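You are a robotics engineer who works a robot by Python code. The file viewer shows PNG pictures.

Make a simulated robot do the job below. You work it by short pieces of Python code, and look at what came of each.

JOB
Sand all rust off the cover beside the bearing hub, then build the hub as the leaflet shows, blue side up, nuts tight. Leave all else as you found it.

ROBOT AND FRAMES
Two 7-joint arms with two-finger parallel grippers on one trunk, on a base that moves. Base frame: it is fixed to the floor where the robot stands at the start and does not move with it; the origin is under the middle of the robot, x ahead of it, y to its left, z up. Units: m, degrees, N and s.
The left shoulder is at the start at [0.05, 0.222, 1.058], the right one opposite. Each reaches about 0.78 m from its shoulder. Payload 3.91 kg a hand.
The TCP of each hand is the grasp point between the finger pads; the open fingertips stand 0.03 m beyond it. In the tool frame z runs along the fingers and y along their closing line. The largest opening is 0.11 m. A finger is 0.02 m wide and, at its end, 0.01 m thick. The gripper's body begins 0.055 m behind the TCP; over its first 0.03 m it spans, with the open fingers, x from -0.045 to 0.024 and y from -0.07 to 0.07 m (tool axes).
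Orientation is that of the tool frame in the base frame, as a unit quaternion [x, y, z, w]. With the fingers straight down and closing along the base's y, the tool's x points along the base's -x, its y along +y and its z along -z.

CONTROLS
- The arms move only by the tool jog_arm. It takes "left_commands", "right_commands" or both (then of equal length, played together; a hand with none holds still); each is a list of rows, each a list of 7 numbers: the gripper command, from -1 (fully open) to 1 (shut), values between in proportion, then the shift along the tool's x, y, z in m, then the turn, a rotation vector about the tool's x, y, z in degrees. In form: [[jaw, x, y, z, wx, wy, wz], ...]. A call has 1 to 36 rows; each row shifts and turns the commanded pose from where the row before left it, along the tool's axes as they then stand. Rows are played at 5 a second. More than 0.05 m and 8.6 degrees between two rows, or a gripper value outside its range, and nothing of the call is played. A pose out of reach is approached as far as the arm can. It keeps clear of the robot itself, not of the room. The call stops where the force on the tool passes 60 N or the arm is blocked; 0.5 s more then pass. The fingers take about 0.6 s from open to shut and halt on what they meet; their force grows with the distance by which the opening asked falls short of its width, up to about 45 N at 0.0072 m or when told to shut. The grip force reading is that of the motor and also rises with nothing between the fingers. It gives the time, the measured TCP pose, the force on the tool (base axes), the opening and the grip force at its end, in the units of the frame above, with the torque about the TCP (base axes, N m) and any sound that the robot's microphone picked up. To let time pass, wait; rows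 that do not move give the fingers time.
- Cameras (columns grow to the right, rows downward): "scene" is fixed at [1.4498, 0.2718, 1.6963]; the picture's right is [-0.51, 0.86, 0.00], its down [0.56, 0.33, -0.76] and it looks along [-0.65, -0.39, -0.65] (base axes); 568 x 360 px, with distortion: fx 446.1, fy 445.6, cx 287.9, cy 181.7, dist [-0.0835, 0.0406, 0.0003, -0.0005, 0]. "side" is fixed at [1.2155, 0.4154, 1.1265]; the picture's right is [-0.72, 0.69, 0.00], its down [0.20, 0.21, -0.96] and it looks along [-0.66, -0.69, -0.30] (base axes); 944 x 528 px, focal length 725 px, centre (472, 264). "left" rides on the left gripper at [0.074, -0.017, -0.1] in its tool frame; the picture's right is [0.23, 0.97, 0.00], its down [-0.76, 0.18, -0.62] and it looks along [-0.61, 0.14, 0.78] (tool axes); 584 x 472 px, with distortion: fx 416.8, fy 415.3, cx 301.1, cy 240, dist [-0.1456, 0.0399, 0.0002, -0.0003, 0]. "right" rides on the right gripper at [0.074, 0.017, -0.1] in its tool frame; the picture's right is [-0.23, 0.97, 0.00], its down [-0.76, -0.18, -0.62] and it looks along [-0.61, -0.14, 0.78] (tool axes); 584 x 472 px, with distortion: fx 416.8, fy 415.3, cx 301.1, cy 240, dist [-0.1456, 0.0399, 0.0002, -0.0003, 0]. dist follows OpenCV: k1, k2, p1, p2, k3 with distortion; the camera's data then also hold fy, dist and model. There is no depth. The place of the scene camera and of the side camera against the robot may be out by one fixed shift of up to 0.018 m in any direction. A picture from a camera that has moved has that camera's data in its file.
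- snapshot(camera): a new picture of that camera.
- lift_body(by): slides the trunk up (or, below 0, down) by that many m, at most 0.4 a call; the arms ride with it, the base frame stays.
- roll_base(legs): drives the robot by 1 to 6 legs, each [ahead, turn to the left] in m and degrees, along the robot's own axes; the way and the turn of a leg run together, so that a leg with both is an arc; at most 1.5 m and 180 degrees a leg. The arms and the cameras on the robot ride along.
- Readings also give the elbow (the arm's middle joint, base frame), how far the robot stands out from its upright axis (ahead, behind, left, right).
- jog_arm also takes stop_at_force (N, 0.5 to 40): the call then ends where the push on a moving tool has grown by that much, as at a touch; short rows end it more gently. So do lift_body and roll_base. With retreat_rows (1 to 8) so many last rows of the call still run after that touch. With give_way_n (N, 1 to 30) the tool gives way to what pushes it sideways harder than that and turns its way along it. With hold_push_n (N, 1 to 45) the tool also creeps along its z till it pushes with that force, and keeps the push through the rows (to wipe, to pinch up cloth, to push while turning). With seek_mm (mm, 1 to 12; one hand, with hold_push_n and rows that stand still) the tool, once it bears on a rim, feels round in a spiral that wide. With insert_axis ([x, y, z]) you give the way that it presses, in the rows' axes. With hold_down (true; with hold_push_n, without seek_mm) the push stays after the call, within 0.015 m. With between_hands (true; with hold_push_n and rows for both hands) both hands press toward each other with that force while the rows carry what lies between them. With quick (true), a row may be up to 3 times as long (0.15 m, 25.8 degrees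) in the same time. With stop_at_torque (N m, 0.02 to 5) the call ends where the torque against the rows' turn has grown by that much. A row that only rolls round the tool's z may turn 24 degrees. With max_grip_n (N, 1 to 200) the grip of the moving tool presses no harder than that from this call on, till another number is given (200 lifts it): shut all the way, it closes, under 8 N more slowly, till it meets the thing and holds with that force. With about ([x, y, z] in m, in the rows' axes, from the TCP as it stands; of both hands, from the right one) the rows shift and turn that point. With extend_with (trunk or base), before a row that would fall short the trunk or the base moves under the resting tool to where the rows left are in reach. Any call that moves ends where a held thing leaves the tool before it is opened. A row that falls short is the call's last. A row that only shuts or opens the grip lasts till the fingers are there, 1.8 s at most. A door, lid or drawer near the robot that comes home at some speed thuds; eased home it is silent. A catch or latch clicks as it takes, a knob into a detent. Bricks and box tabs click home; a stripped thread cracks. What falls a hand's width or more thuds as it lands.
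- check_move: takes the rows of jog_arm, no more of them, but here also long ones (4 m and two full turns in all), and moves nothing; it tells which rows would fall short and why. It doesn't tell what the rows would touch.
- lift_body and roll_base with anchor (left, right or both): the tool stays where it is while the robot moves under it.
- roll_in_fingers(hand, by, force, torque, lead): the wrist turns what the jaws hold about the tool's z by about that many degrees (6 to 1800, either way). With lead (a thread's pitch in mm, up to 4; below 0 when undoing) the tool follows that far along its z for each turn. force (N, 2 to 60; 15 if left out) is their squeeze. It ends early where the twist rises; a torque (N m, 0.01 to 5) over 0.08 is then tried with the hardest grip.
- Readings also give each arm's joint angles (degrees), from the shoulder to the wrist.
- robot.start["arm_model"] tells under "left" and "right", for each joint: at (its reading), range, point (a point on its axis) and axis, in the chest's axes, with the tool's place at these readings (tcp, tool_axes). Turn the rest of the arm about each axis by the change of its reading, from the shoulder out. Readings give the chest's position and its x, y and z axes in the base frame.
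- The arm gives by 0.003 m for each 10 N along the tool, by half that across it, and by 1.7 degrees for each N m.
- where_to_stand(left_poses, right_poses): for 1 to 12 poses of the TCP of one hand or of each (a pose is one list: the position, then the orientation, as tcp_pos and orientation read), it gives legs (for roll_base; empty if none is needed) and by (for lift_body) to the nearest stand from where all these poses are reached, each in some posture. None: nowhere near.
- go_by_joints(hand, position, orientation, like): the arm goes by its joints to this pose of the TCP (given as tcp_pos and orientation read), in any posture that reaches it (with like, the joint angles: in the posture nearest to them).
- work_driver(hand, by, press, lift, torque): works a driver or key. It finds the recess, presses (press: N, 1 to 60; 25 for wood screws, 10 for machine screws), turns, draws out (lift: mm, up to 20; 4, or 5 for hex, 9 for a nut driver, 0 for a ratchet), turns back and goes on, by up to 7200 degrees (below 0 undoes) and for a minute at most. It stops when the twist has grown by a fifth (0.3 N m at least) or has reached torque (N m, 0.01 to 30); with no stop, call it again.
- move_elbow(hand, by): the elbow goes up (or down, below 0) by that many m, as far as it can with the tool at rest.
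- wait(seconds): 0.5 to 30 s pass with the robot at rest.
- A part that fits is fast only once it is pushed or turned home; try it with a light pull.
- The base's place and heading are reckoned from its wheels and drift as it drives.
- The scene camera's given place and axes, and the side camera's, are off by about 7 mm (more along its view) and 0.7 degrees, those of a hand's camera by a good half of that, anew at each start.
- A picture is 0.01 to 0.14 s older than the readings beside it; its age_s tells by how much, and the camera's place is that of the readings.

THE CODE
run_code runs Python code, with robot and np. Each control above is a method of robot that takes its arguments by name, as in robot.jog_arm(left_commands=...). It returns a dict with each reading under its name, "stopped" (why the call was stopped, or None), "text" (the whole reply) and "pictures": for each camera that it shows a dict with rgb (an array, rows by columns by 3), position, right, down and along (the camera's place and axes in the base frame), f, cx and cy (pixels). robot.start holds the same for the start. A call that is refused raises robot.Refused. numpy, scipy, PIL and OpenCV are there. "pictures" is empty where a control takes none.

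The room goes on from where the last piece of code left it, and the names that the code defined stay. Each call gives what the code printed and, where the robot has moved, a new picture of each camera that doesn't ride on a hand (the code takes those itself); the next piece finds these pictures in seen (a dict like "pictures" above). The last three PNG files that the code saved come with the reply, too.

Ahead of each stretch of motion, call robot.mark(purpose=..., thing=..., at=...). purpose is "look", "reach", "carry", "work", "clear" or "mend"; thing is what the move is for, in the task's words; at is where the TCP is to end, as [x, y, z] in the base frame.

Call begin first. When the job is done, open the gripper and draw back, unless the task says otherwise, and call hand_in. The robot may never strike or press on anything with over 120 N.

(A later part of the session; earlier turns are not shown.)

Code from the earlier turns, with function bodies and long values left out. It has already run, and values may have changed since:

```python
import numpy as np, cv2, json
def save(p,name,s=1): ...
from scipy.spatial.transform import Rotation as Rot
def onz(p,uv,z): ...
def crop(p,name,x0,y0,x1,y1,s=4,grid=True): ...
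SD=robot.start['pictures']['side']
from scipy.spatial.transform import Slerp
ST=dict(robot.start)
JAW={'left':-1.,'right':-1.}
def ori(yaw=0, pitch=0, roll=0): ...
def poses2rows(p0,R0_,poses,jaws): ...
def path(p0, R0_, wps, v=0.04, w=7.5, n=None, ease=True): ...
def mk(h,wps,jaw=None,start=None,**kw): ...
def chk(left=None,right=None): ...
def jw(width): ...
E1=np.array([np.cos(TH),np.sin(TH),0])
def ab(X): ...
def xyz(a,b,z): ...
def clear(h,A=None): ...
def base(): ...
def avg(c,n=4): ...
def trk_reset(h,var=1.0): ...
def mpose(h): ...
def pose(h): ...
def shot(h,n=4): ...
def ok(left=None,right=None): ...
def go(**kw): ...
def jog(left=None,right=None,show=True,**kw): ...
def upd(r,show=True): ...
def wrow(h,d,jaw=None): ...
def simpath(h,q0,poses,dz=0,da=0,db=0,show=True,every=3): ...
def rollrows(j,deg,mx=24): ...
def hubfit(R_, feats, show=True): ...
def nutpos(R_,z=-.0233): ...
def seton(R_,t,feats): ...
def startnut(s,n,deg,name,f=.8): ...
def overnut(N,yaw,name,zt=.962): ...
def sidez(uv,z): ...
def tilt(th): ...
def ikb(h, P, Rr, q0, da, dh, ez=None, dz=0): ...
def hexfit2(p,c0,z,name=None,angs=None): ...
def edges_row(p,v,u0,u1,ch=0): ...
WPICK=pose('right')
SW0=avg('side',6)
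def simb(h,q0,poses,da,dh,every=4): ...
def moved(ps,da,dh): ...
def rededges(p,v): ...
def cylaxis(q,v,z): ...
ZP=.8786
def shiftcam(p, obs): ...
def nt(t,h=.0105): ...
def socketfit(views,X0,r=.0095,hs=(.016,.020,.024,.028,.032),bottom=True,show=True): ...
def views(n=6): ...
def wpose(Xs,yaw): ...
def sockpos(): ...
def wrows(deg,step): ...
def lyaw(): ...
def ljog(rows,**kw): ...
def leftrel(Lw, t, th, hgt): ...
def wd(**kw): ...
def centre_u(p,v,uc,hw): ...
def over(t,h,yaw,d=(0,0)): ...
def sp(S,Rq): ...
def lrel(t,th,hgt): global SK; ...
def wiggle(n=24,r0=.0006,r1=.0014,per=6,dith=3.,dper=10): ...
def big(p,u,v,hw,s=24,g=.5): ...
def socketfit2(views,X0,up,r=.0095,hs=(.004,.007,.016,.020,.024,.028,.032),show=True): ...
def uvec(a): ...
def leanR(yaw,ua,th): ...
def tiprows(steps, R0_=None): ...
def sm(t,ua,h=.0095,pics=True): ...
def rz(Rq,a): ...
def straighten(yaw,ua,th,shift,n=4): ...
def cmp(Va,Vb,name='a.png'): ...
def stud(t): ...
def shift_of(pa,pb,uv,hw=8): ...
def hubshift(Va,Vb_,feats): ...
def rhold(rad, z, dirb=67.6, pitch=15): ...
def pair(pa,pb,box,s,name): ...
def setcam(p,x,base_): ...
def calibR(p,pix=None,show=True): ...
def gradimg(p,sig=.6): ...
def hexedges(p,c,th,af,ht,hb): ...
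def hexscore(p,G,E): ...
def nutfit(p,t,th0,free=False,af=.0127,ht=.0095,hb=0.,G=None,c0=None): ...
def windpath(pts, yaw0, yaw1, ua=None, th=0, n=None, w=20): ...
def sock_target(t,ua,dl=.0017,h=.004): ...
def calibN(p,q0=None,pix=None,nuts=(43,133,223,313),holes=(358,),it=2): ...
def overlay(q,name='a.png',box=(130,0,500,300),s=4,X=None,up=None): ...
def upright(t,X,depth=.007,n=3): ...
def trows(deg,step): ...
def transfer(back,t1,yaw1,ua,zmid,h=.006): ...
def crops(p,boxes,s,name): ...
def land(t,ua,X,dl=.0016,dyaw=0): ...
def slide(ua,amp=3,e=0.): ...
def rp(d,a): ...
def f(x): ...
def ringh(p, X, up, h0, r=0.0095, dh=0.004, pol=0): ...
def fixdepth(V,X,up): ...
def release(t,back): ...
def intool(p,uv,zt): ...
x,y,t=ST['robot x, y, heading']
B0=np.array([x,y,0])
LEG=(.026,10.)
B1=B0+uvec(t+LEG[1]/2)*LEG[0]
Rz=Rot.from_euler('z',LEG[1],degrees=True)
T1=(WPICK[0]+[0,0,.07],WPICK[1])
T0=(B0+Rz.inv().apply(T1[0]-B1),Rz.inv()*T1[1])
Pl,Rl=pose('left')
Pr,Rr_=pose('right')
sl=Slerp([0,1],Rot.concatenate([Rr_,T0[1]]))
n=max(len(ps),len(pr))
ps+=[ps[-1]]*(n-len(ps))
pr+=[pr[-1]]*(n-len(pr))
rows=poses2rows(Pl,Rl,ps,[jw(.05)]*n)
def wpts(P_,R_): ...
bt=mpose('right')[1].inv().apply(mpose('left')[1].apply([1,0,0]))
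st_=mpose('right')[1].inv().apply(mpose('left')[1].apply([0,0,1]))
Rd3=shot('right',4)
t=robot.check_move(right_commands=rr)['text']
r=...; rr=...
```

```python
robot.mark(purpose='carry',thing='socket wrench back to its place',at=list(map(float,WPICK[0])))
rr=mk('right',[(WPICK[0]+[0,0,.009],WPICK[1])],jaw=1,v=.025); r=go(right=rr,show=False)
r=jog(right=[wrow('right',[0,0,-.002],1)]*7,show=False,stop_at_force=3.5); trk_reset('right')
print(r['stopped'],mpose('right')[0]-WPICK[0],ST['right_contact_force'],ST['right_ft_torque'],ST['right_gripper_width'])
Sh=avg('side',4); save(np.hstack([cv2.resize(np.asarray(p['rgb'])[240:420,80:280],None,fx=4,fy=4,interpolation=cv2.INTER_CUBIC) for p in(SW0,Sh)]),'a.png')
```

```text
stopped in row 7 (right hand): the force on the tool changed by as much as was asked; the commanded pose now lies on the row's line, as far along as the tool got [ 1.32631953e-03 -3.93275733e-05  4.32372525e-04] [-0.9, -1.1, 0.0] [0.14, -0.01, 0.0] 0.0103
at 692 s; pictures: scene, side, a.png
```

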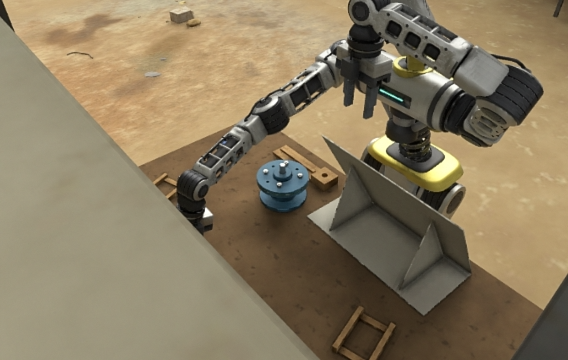

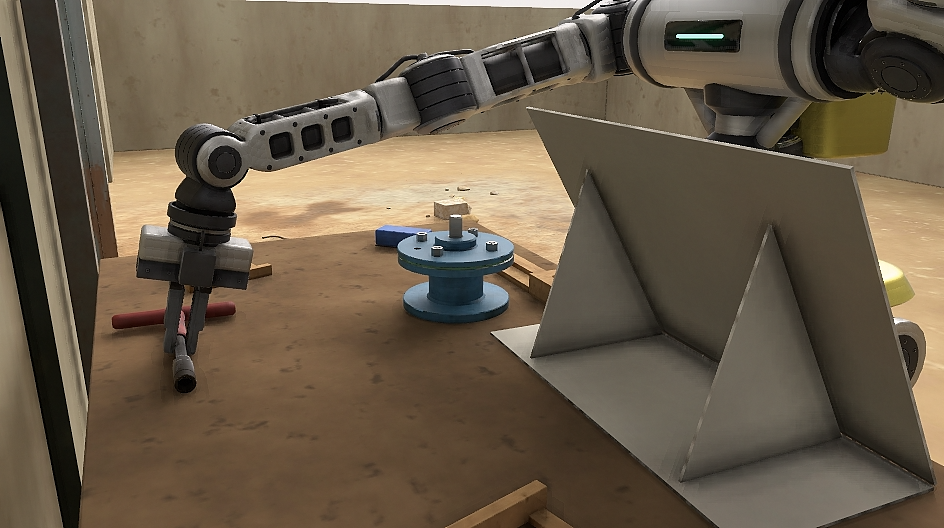

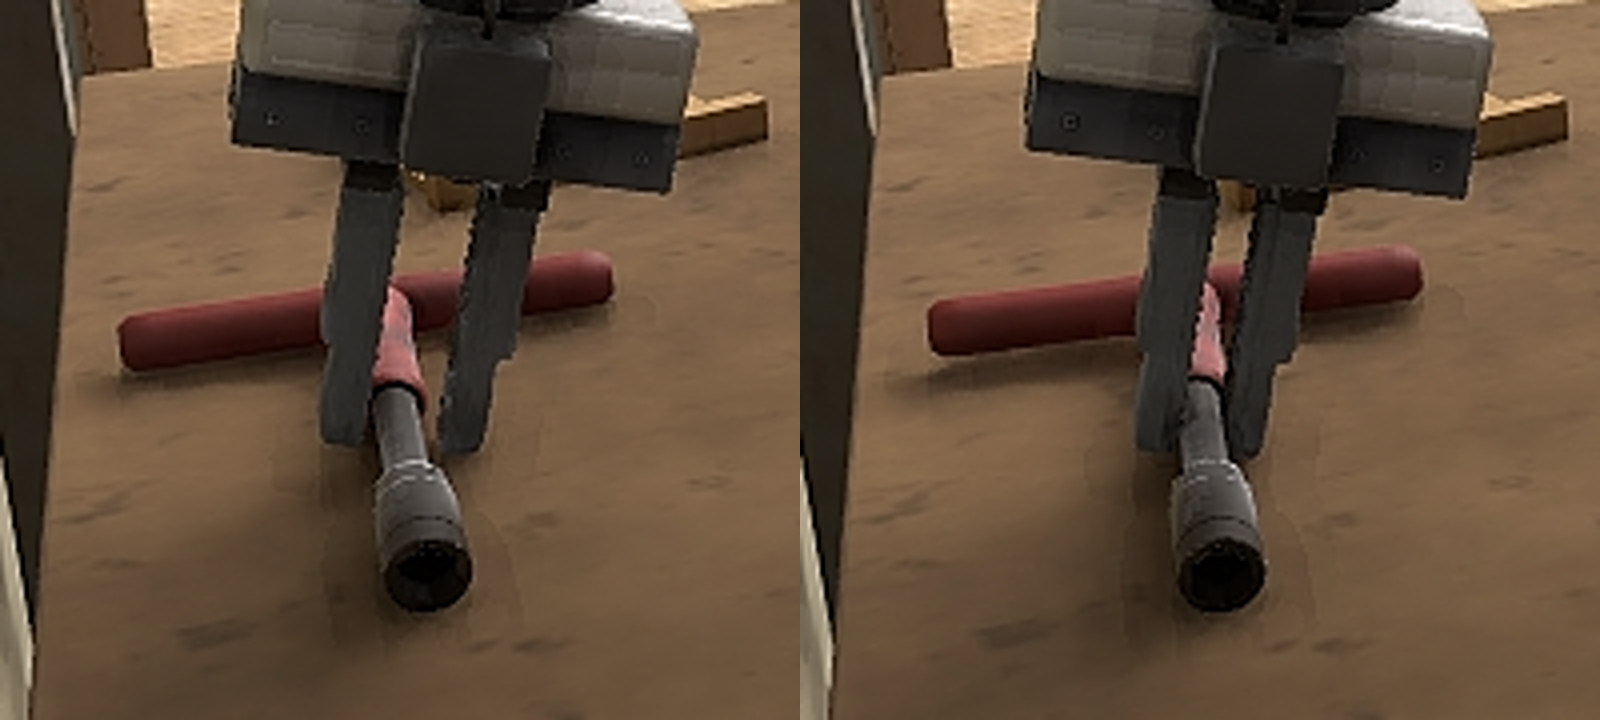

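```python
Pr,Rr_=pose('right'); END=(xyz(.67,-.13,1.09),tilt(0))
robot.mark(purpose='clear',thing='socket wrench',at=list(map(float,END[0])))
pr=[(Pr,Rr_),(Pr+[0,0,.001],Rr_),(Pr+[0,0,.002],Rr_)]+path(Pr+[0,0,.002],Rr_,[(Pr+[0,0,.045]-E1*.008,Rr_),(xyz(.87,-.05,.99),tilt(9)),END],v=.04)
jaws=[jw(.013),jw(.022),jw(.022),jw(.022),jw(.022)]+[jw(.06)]*2+[-1]*(len(pr)-7)
rr=poses2rows(Pr,Rr_,pr,jaws); rl=[[JAW['left'],0,0,0,0,0,0]]*5+[[-1,0,0,0,0,0,0]]*(len(rr)-5); ok(left=rl,right=rr)
print(simpath('right',ST['right_joint angles'],pr,show=False)[1:])
r=robot.jog_arm(left_commands=rl,right_commands=rr); upd(r,False); trk_reset('right'); trk_reset('left'); JAW['right']=JAW['left']=-1
print(r['text'])
Rf1=shot('right',6); save(Rf1,'a.png',1.6); Lf1=shot('left',4); save(Lf1,'b.png',1.6)
Sh=avg('side',6); save(np.vstack([np.asarray(SD['rgb']),np.asarray(Sh['rgb'])]),'c.png',1.3)
```

```text
(array([0.149, 0.154, 0.226]), np.float64(0.0), 0.01)
time: 696.0
left_tcp_pos: [0.6716, -0.0169, 1.2392]
left_orientation: [0.214, 0.977, -0.002, -0.001]
left_contact_force: [1.0, 0.2, 0.1]
left_ft_torque: [0.02, -0.01, 0.03]
left_gripper_width: 0.11
left_grasp_force: 0.0
left_joint angles: [134.0, 25.6, -87.1, 95.5, -46.9, 105.8, -107.7]
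left_elbow: [0.6923, 0.2593, 1.3368]
right_tcp_pos: [0.5798, -0.354, 1.0886]
right_orientation: [-0.571, 0.821, -0.004, 0.0]
right_contact_force: [0.9, 0.4, -0.5]
right_ft_torque: [0.0, -0.02, -0.02]
right_gripper_width: 0.11
right_grasp_force: 0.0
right_joint angles: [99.8, 66.7, -73.2, 118.4, 106.0, -110.5, -34.3]
right_elbow: [0.3498, -0.4903, 1.1681]
left joints allow a turn about the tool's z of: [70.0, -310.0]
right joints allow a turn about the tool's z of: [210.0, -130.0]
trunk travel left (down, up): [-0.383, 0.1]
robot x, y, heading: [0.3438, 0.0285, -19.8]
stands out: [0.422, 0.293, 0.392, 0.554]
chest position: [0.3437, 0.0273, 1.1433]
chest axes: [[0.9408, -0.3389, 0.0], [0.3389, 0.9408, 0.0], [0.0, 0.0, 1.0]]
stops so far: 1
at 696 s; pictures: scene, side, a.png, b.png, c.png
```

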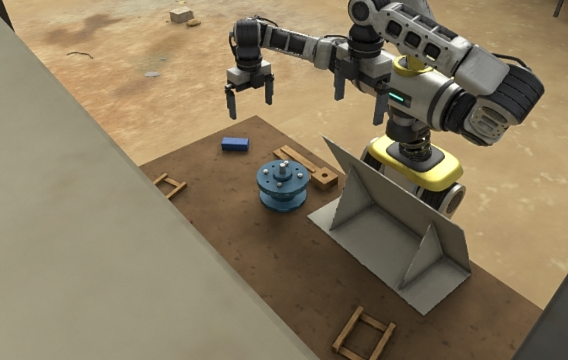

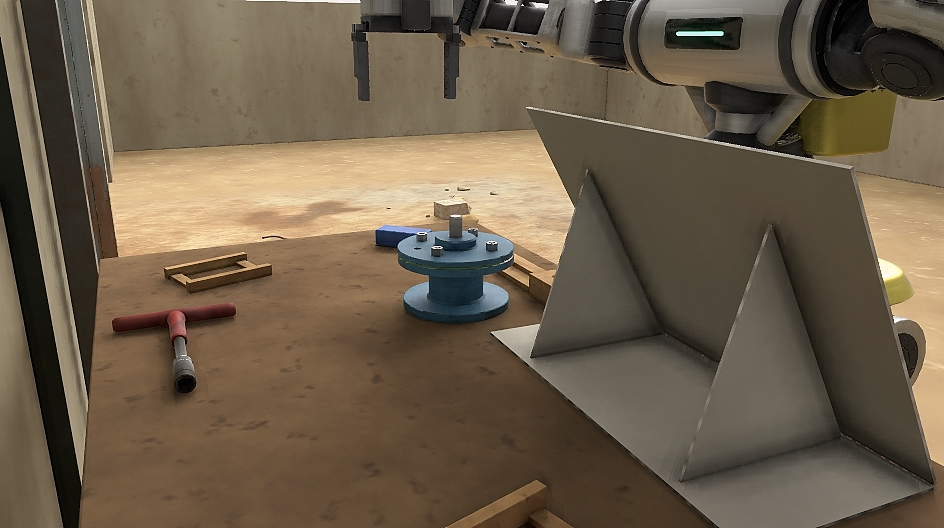

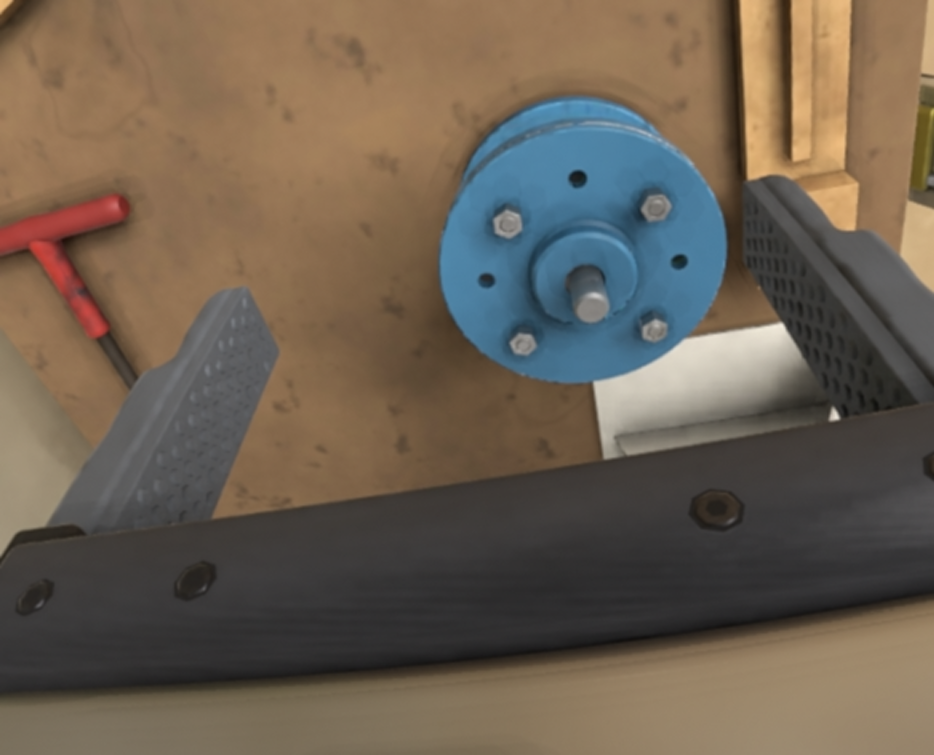

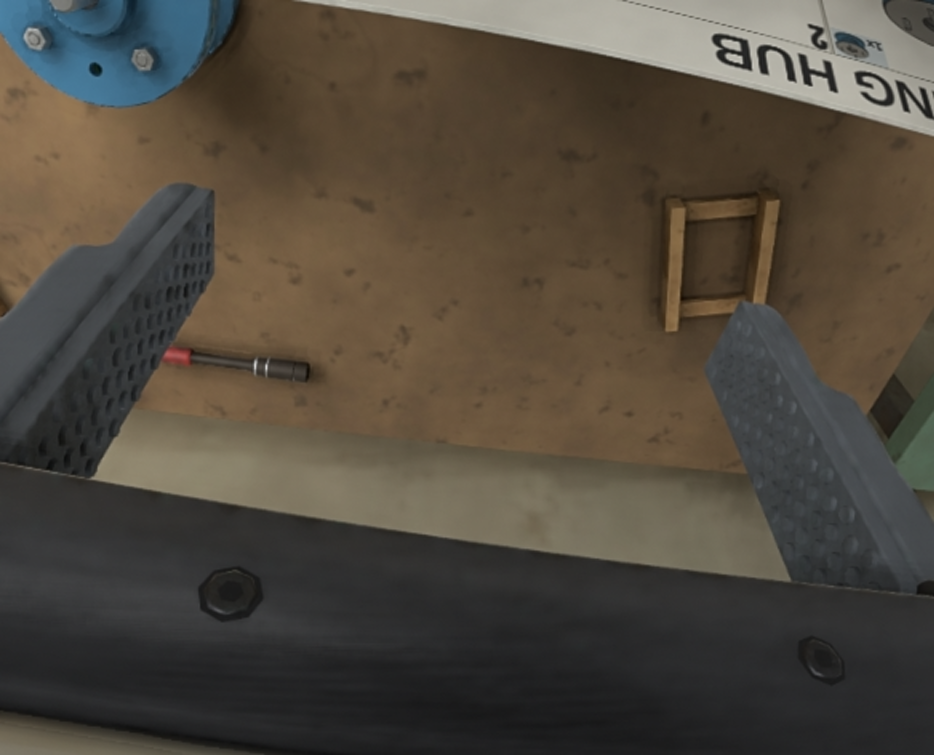

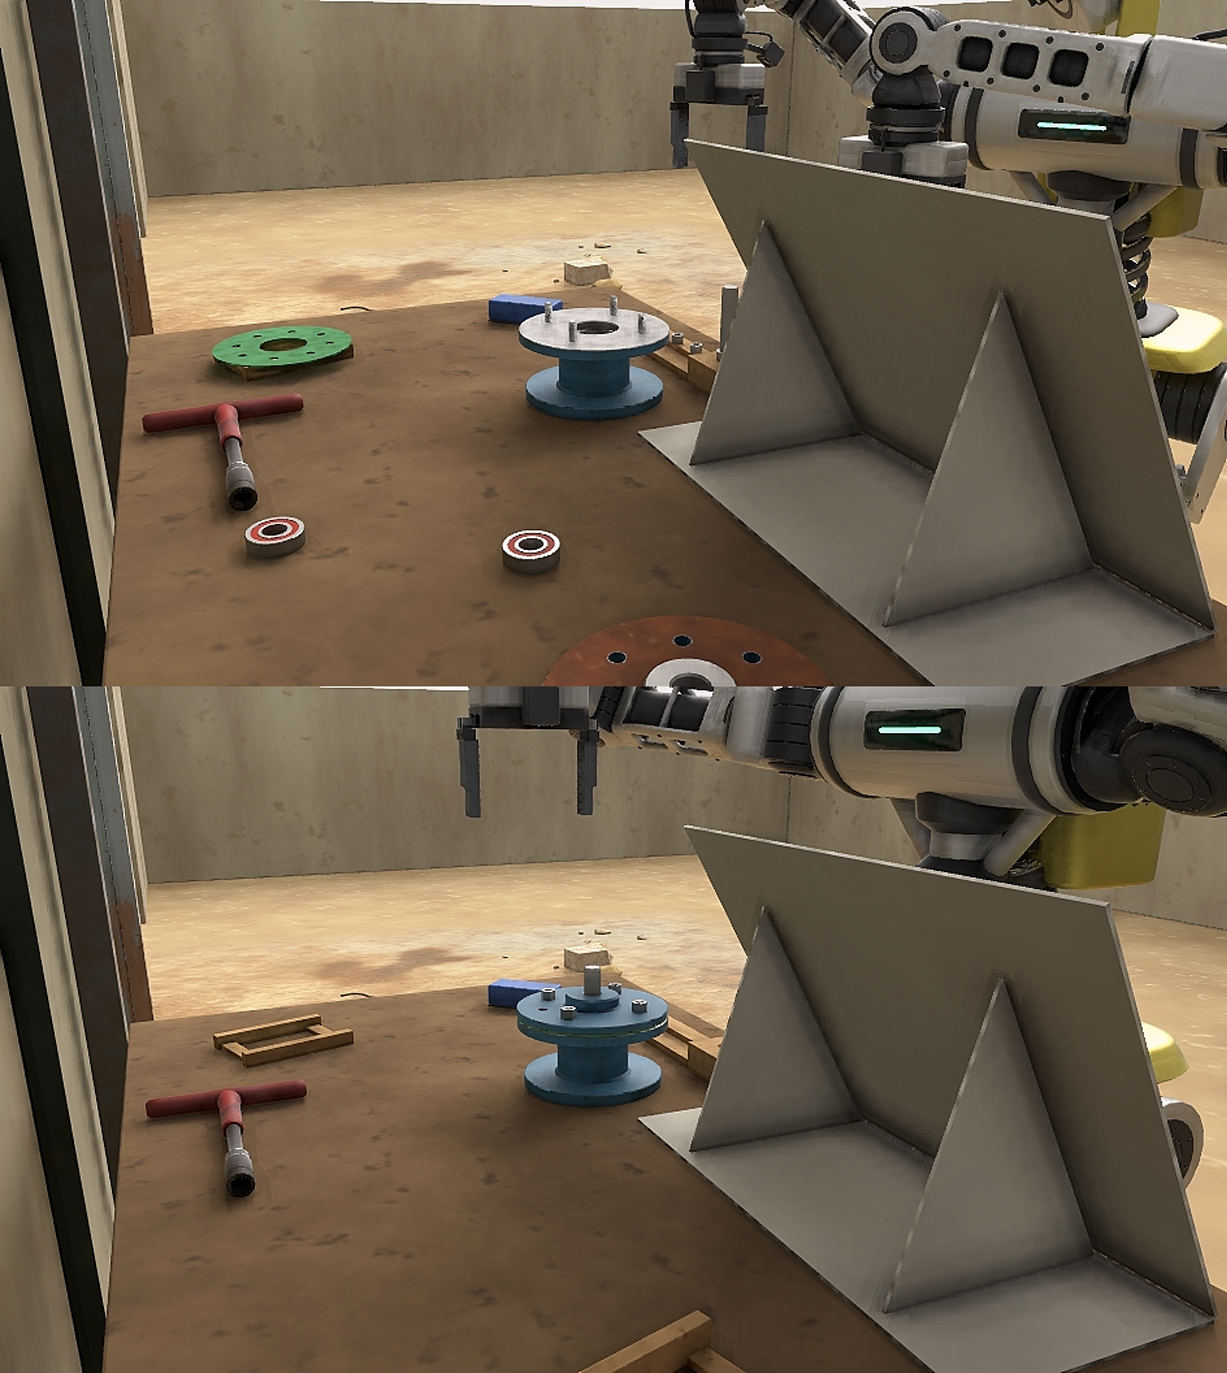

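```python
G=gradimg(Rf1)
for t,uv,fl in((313,(507,222),37.5),(223,(656,206),6),(133,(654,329),36),(43,(523,343),48)):
    c=onz(Rf1,np.array(uv)/1.6-.2,ZP+.009)[:2]; print('expected',fl,end=' -> '); nutfit(Rf1,t,fl,af=.013,ht=.009,G=G,c0=c)
crop(Rf1,'a.png',265,50,465,250,5); crop(Sh,'b.png',390,205,520,330,8)
```

```text
expected 37.5 -> 313 d mm [0.42 1.21] flats 37.0 score 28.5 
expected 6 -> 223 d mm [0.44 0.8 ] flats 6.4 score 22.6 
expected 36 -> 133 d mm [0.23 1.1 ] flats 35.9 score 21.2 
expected 48 -> 43 d mm [1.05 0.91] flats 45.0 score 23.5
at 696 s; pictures: a.png, b.png
```

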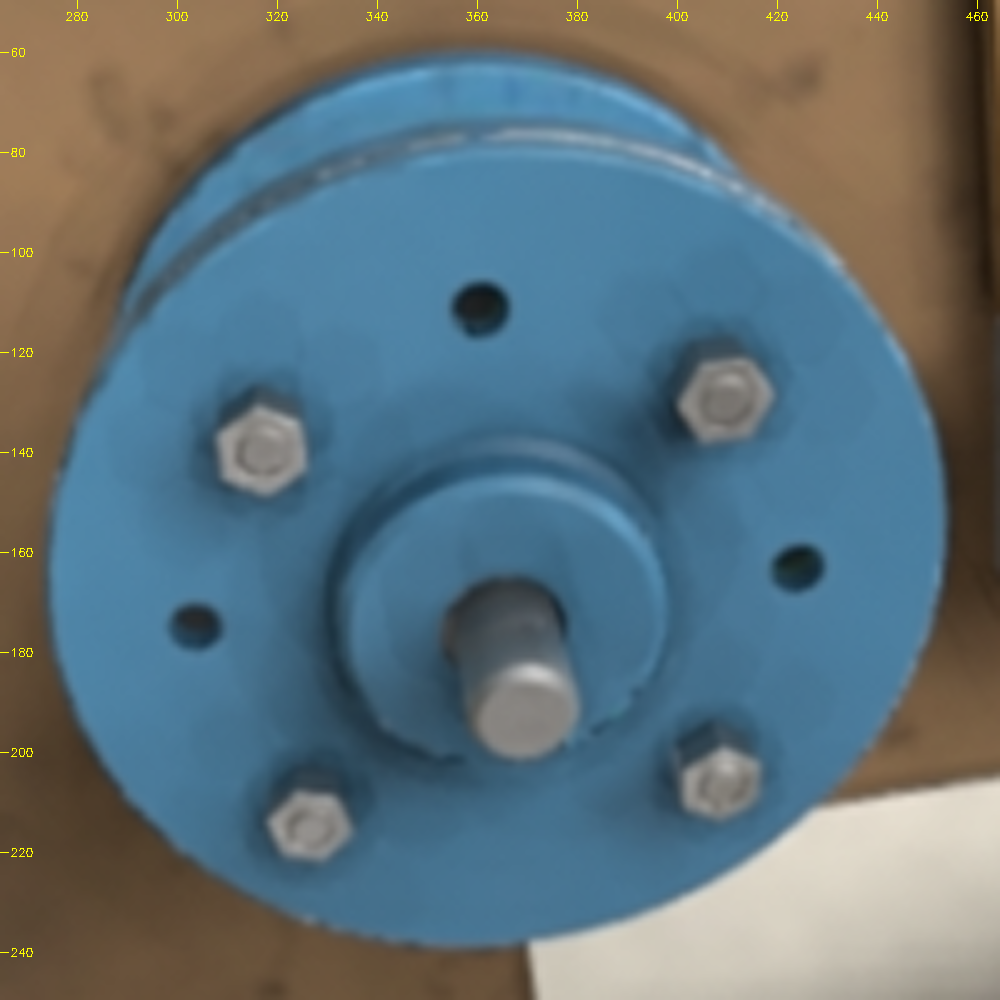

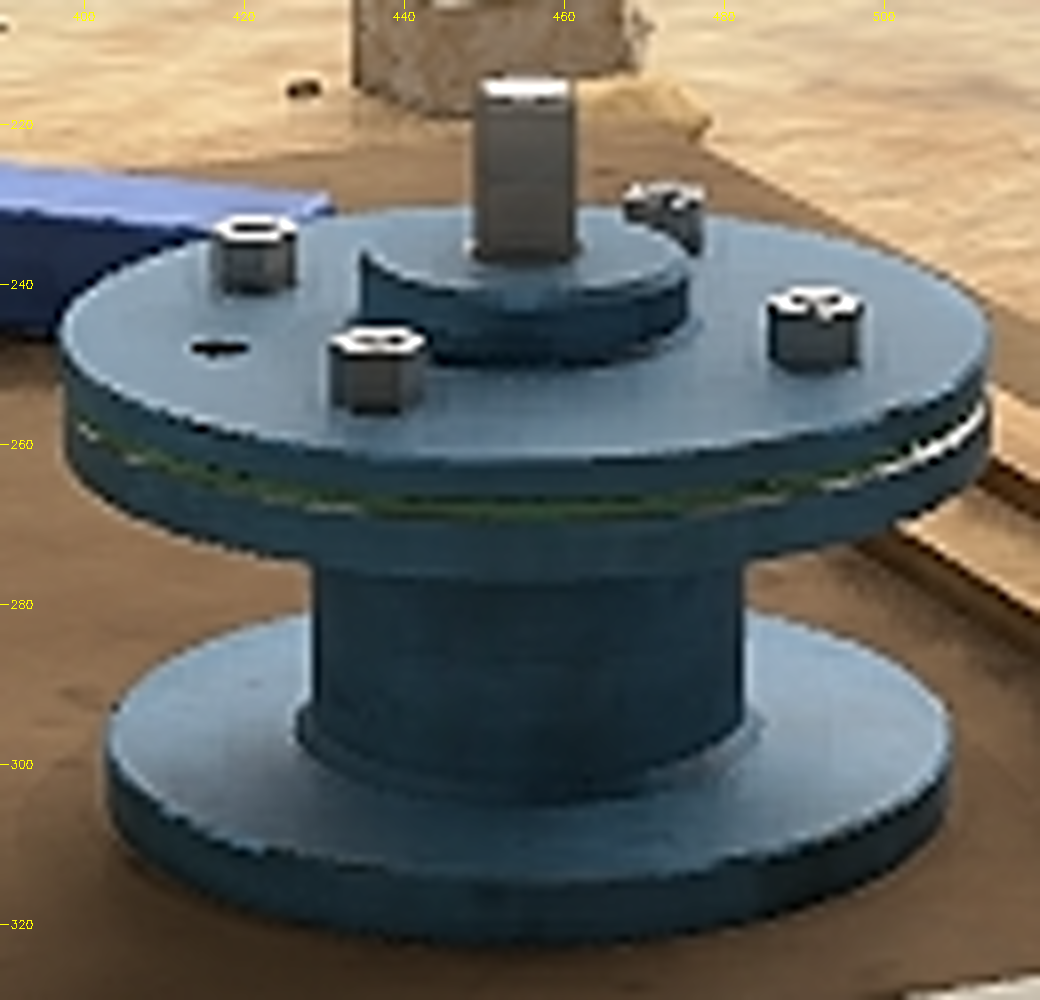

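Request:
hand_in()

```text
Handed in.
```

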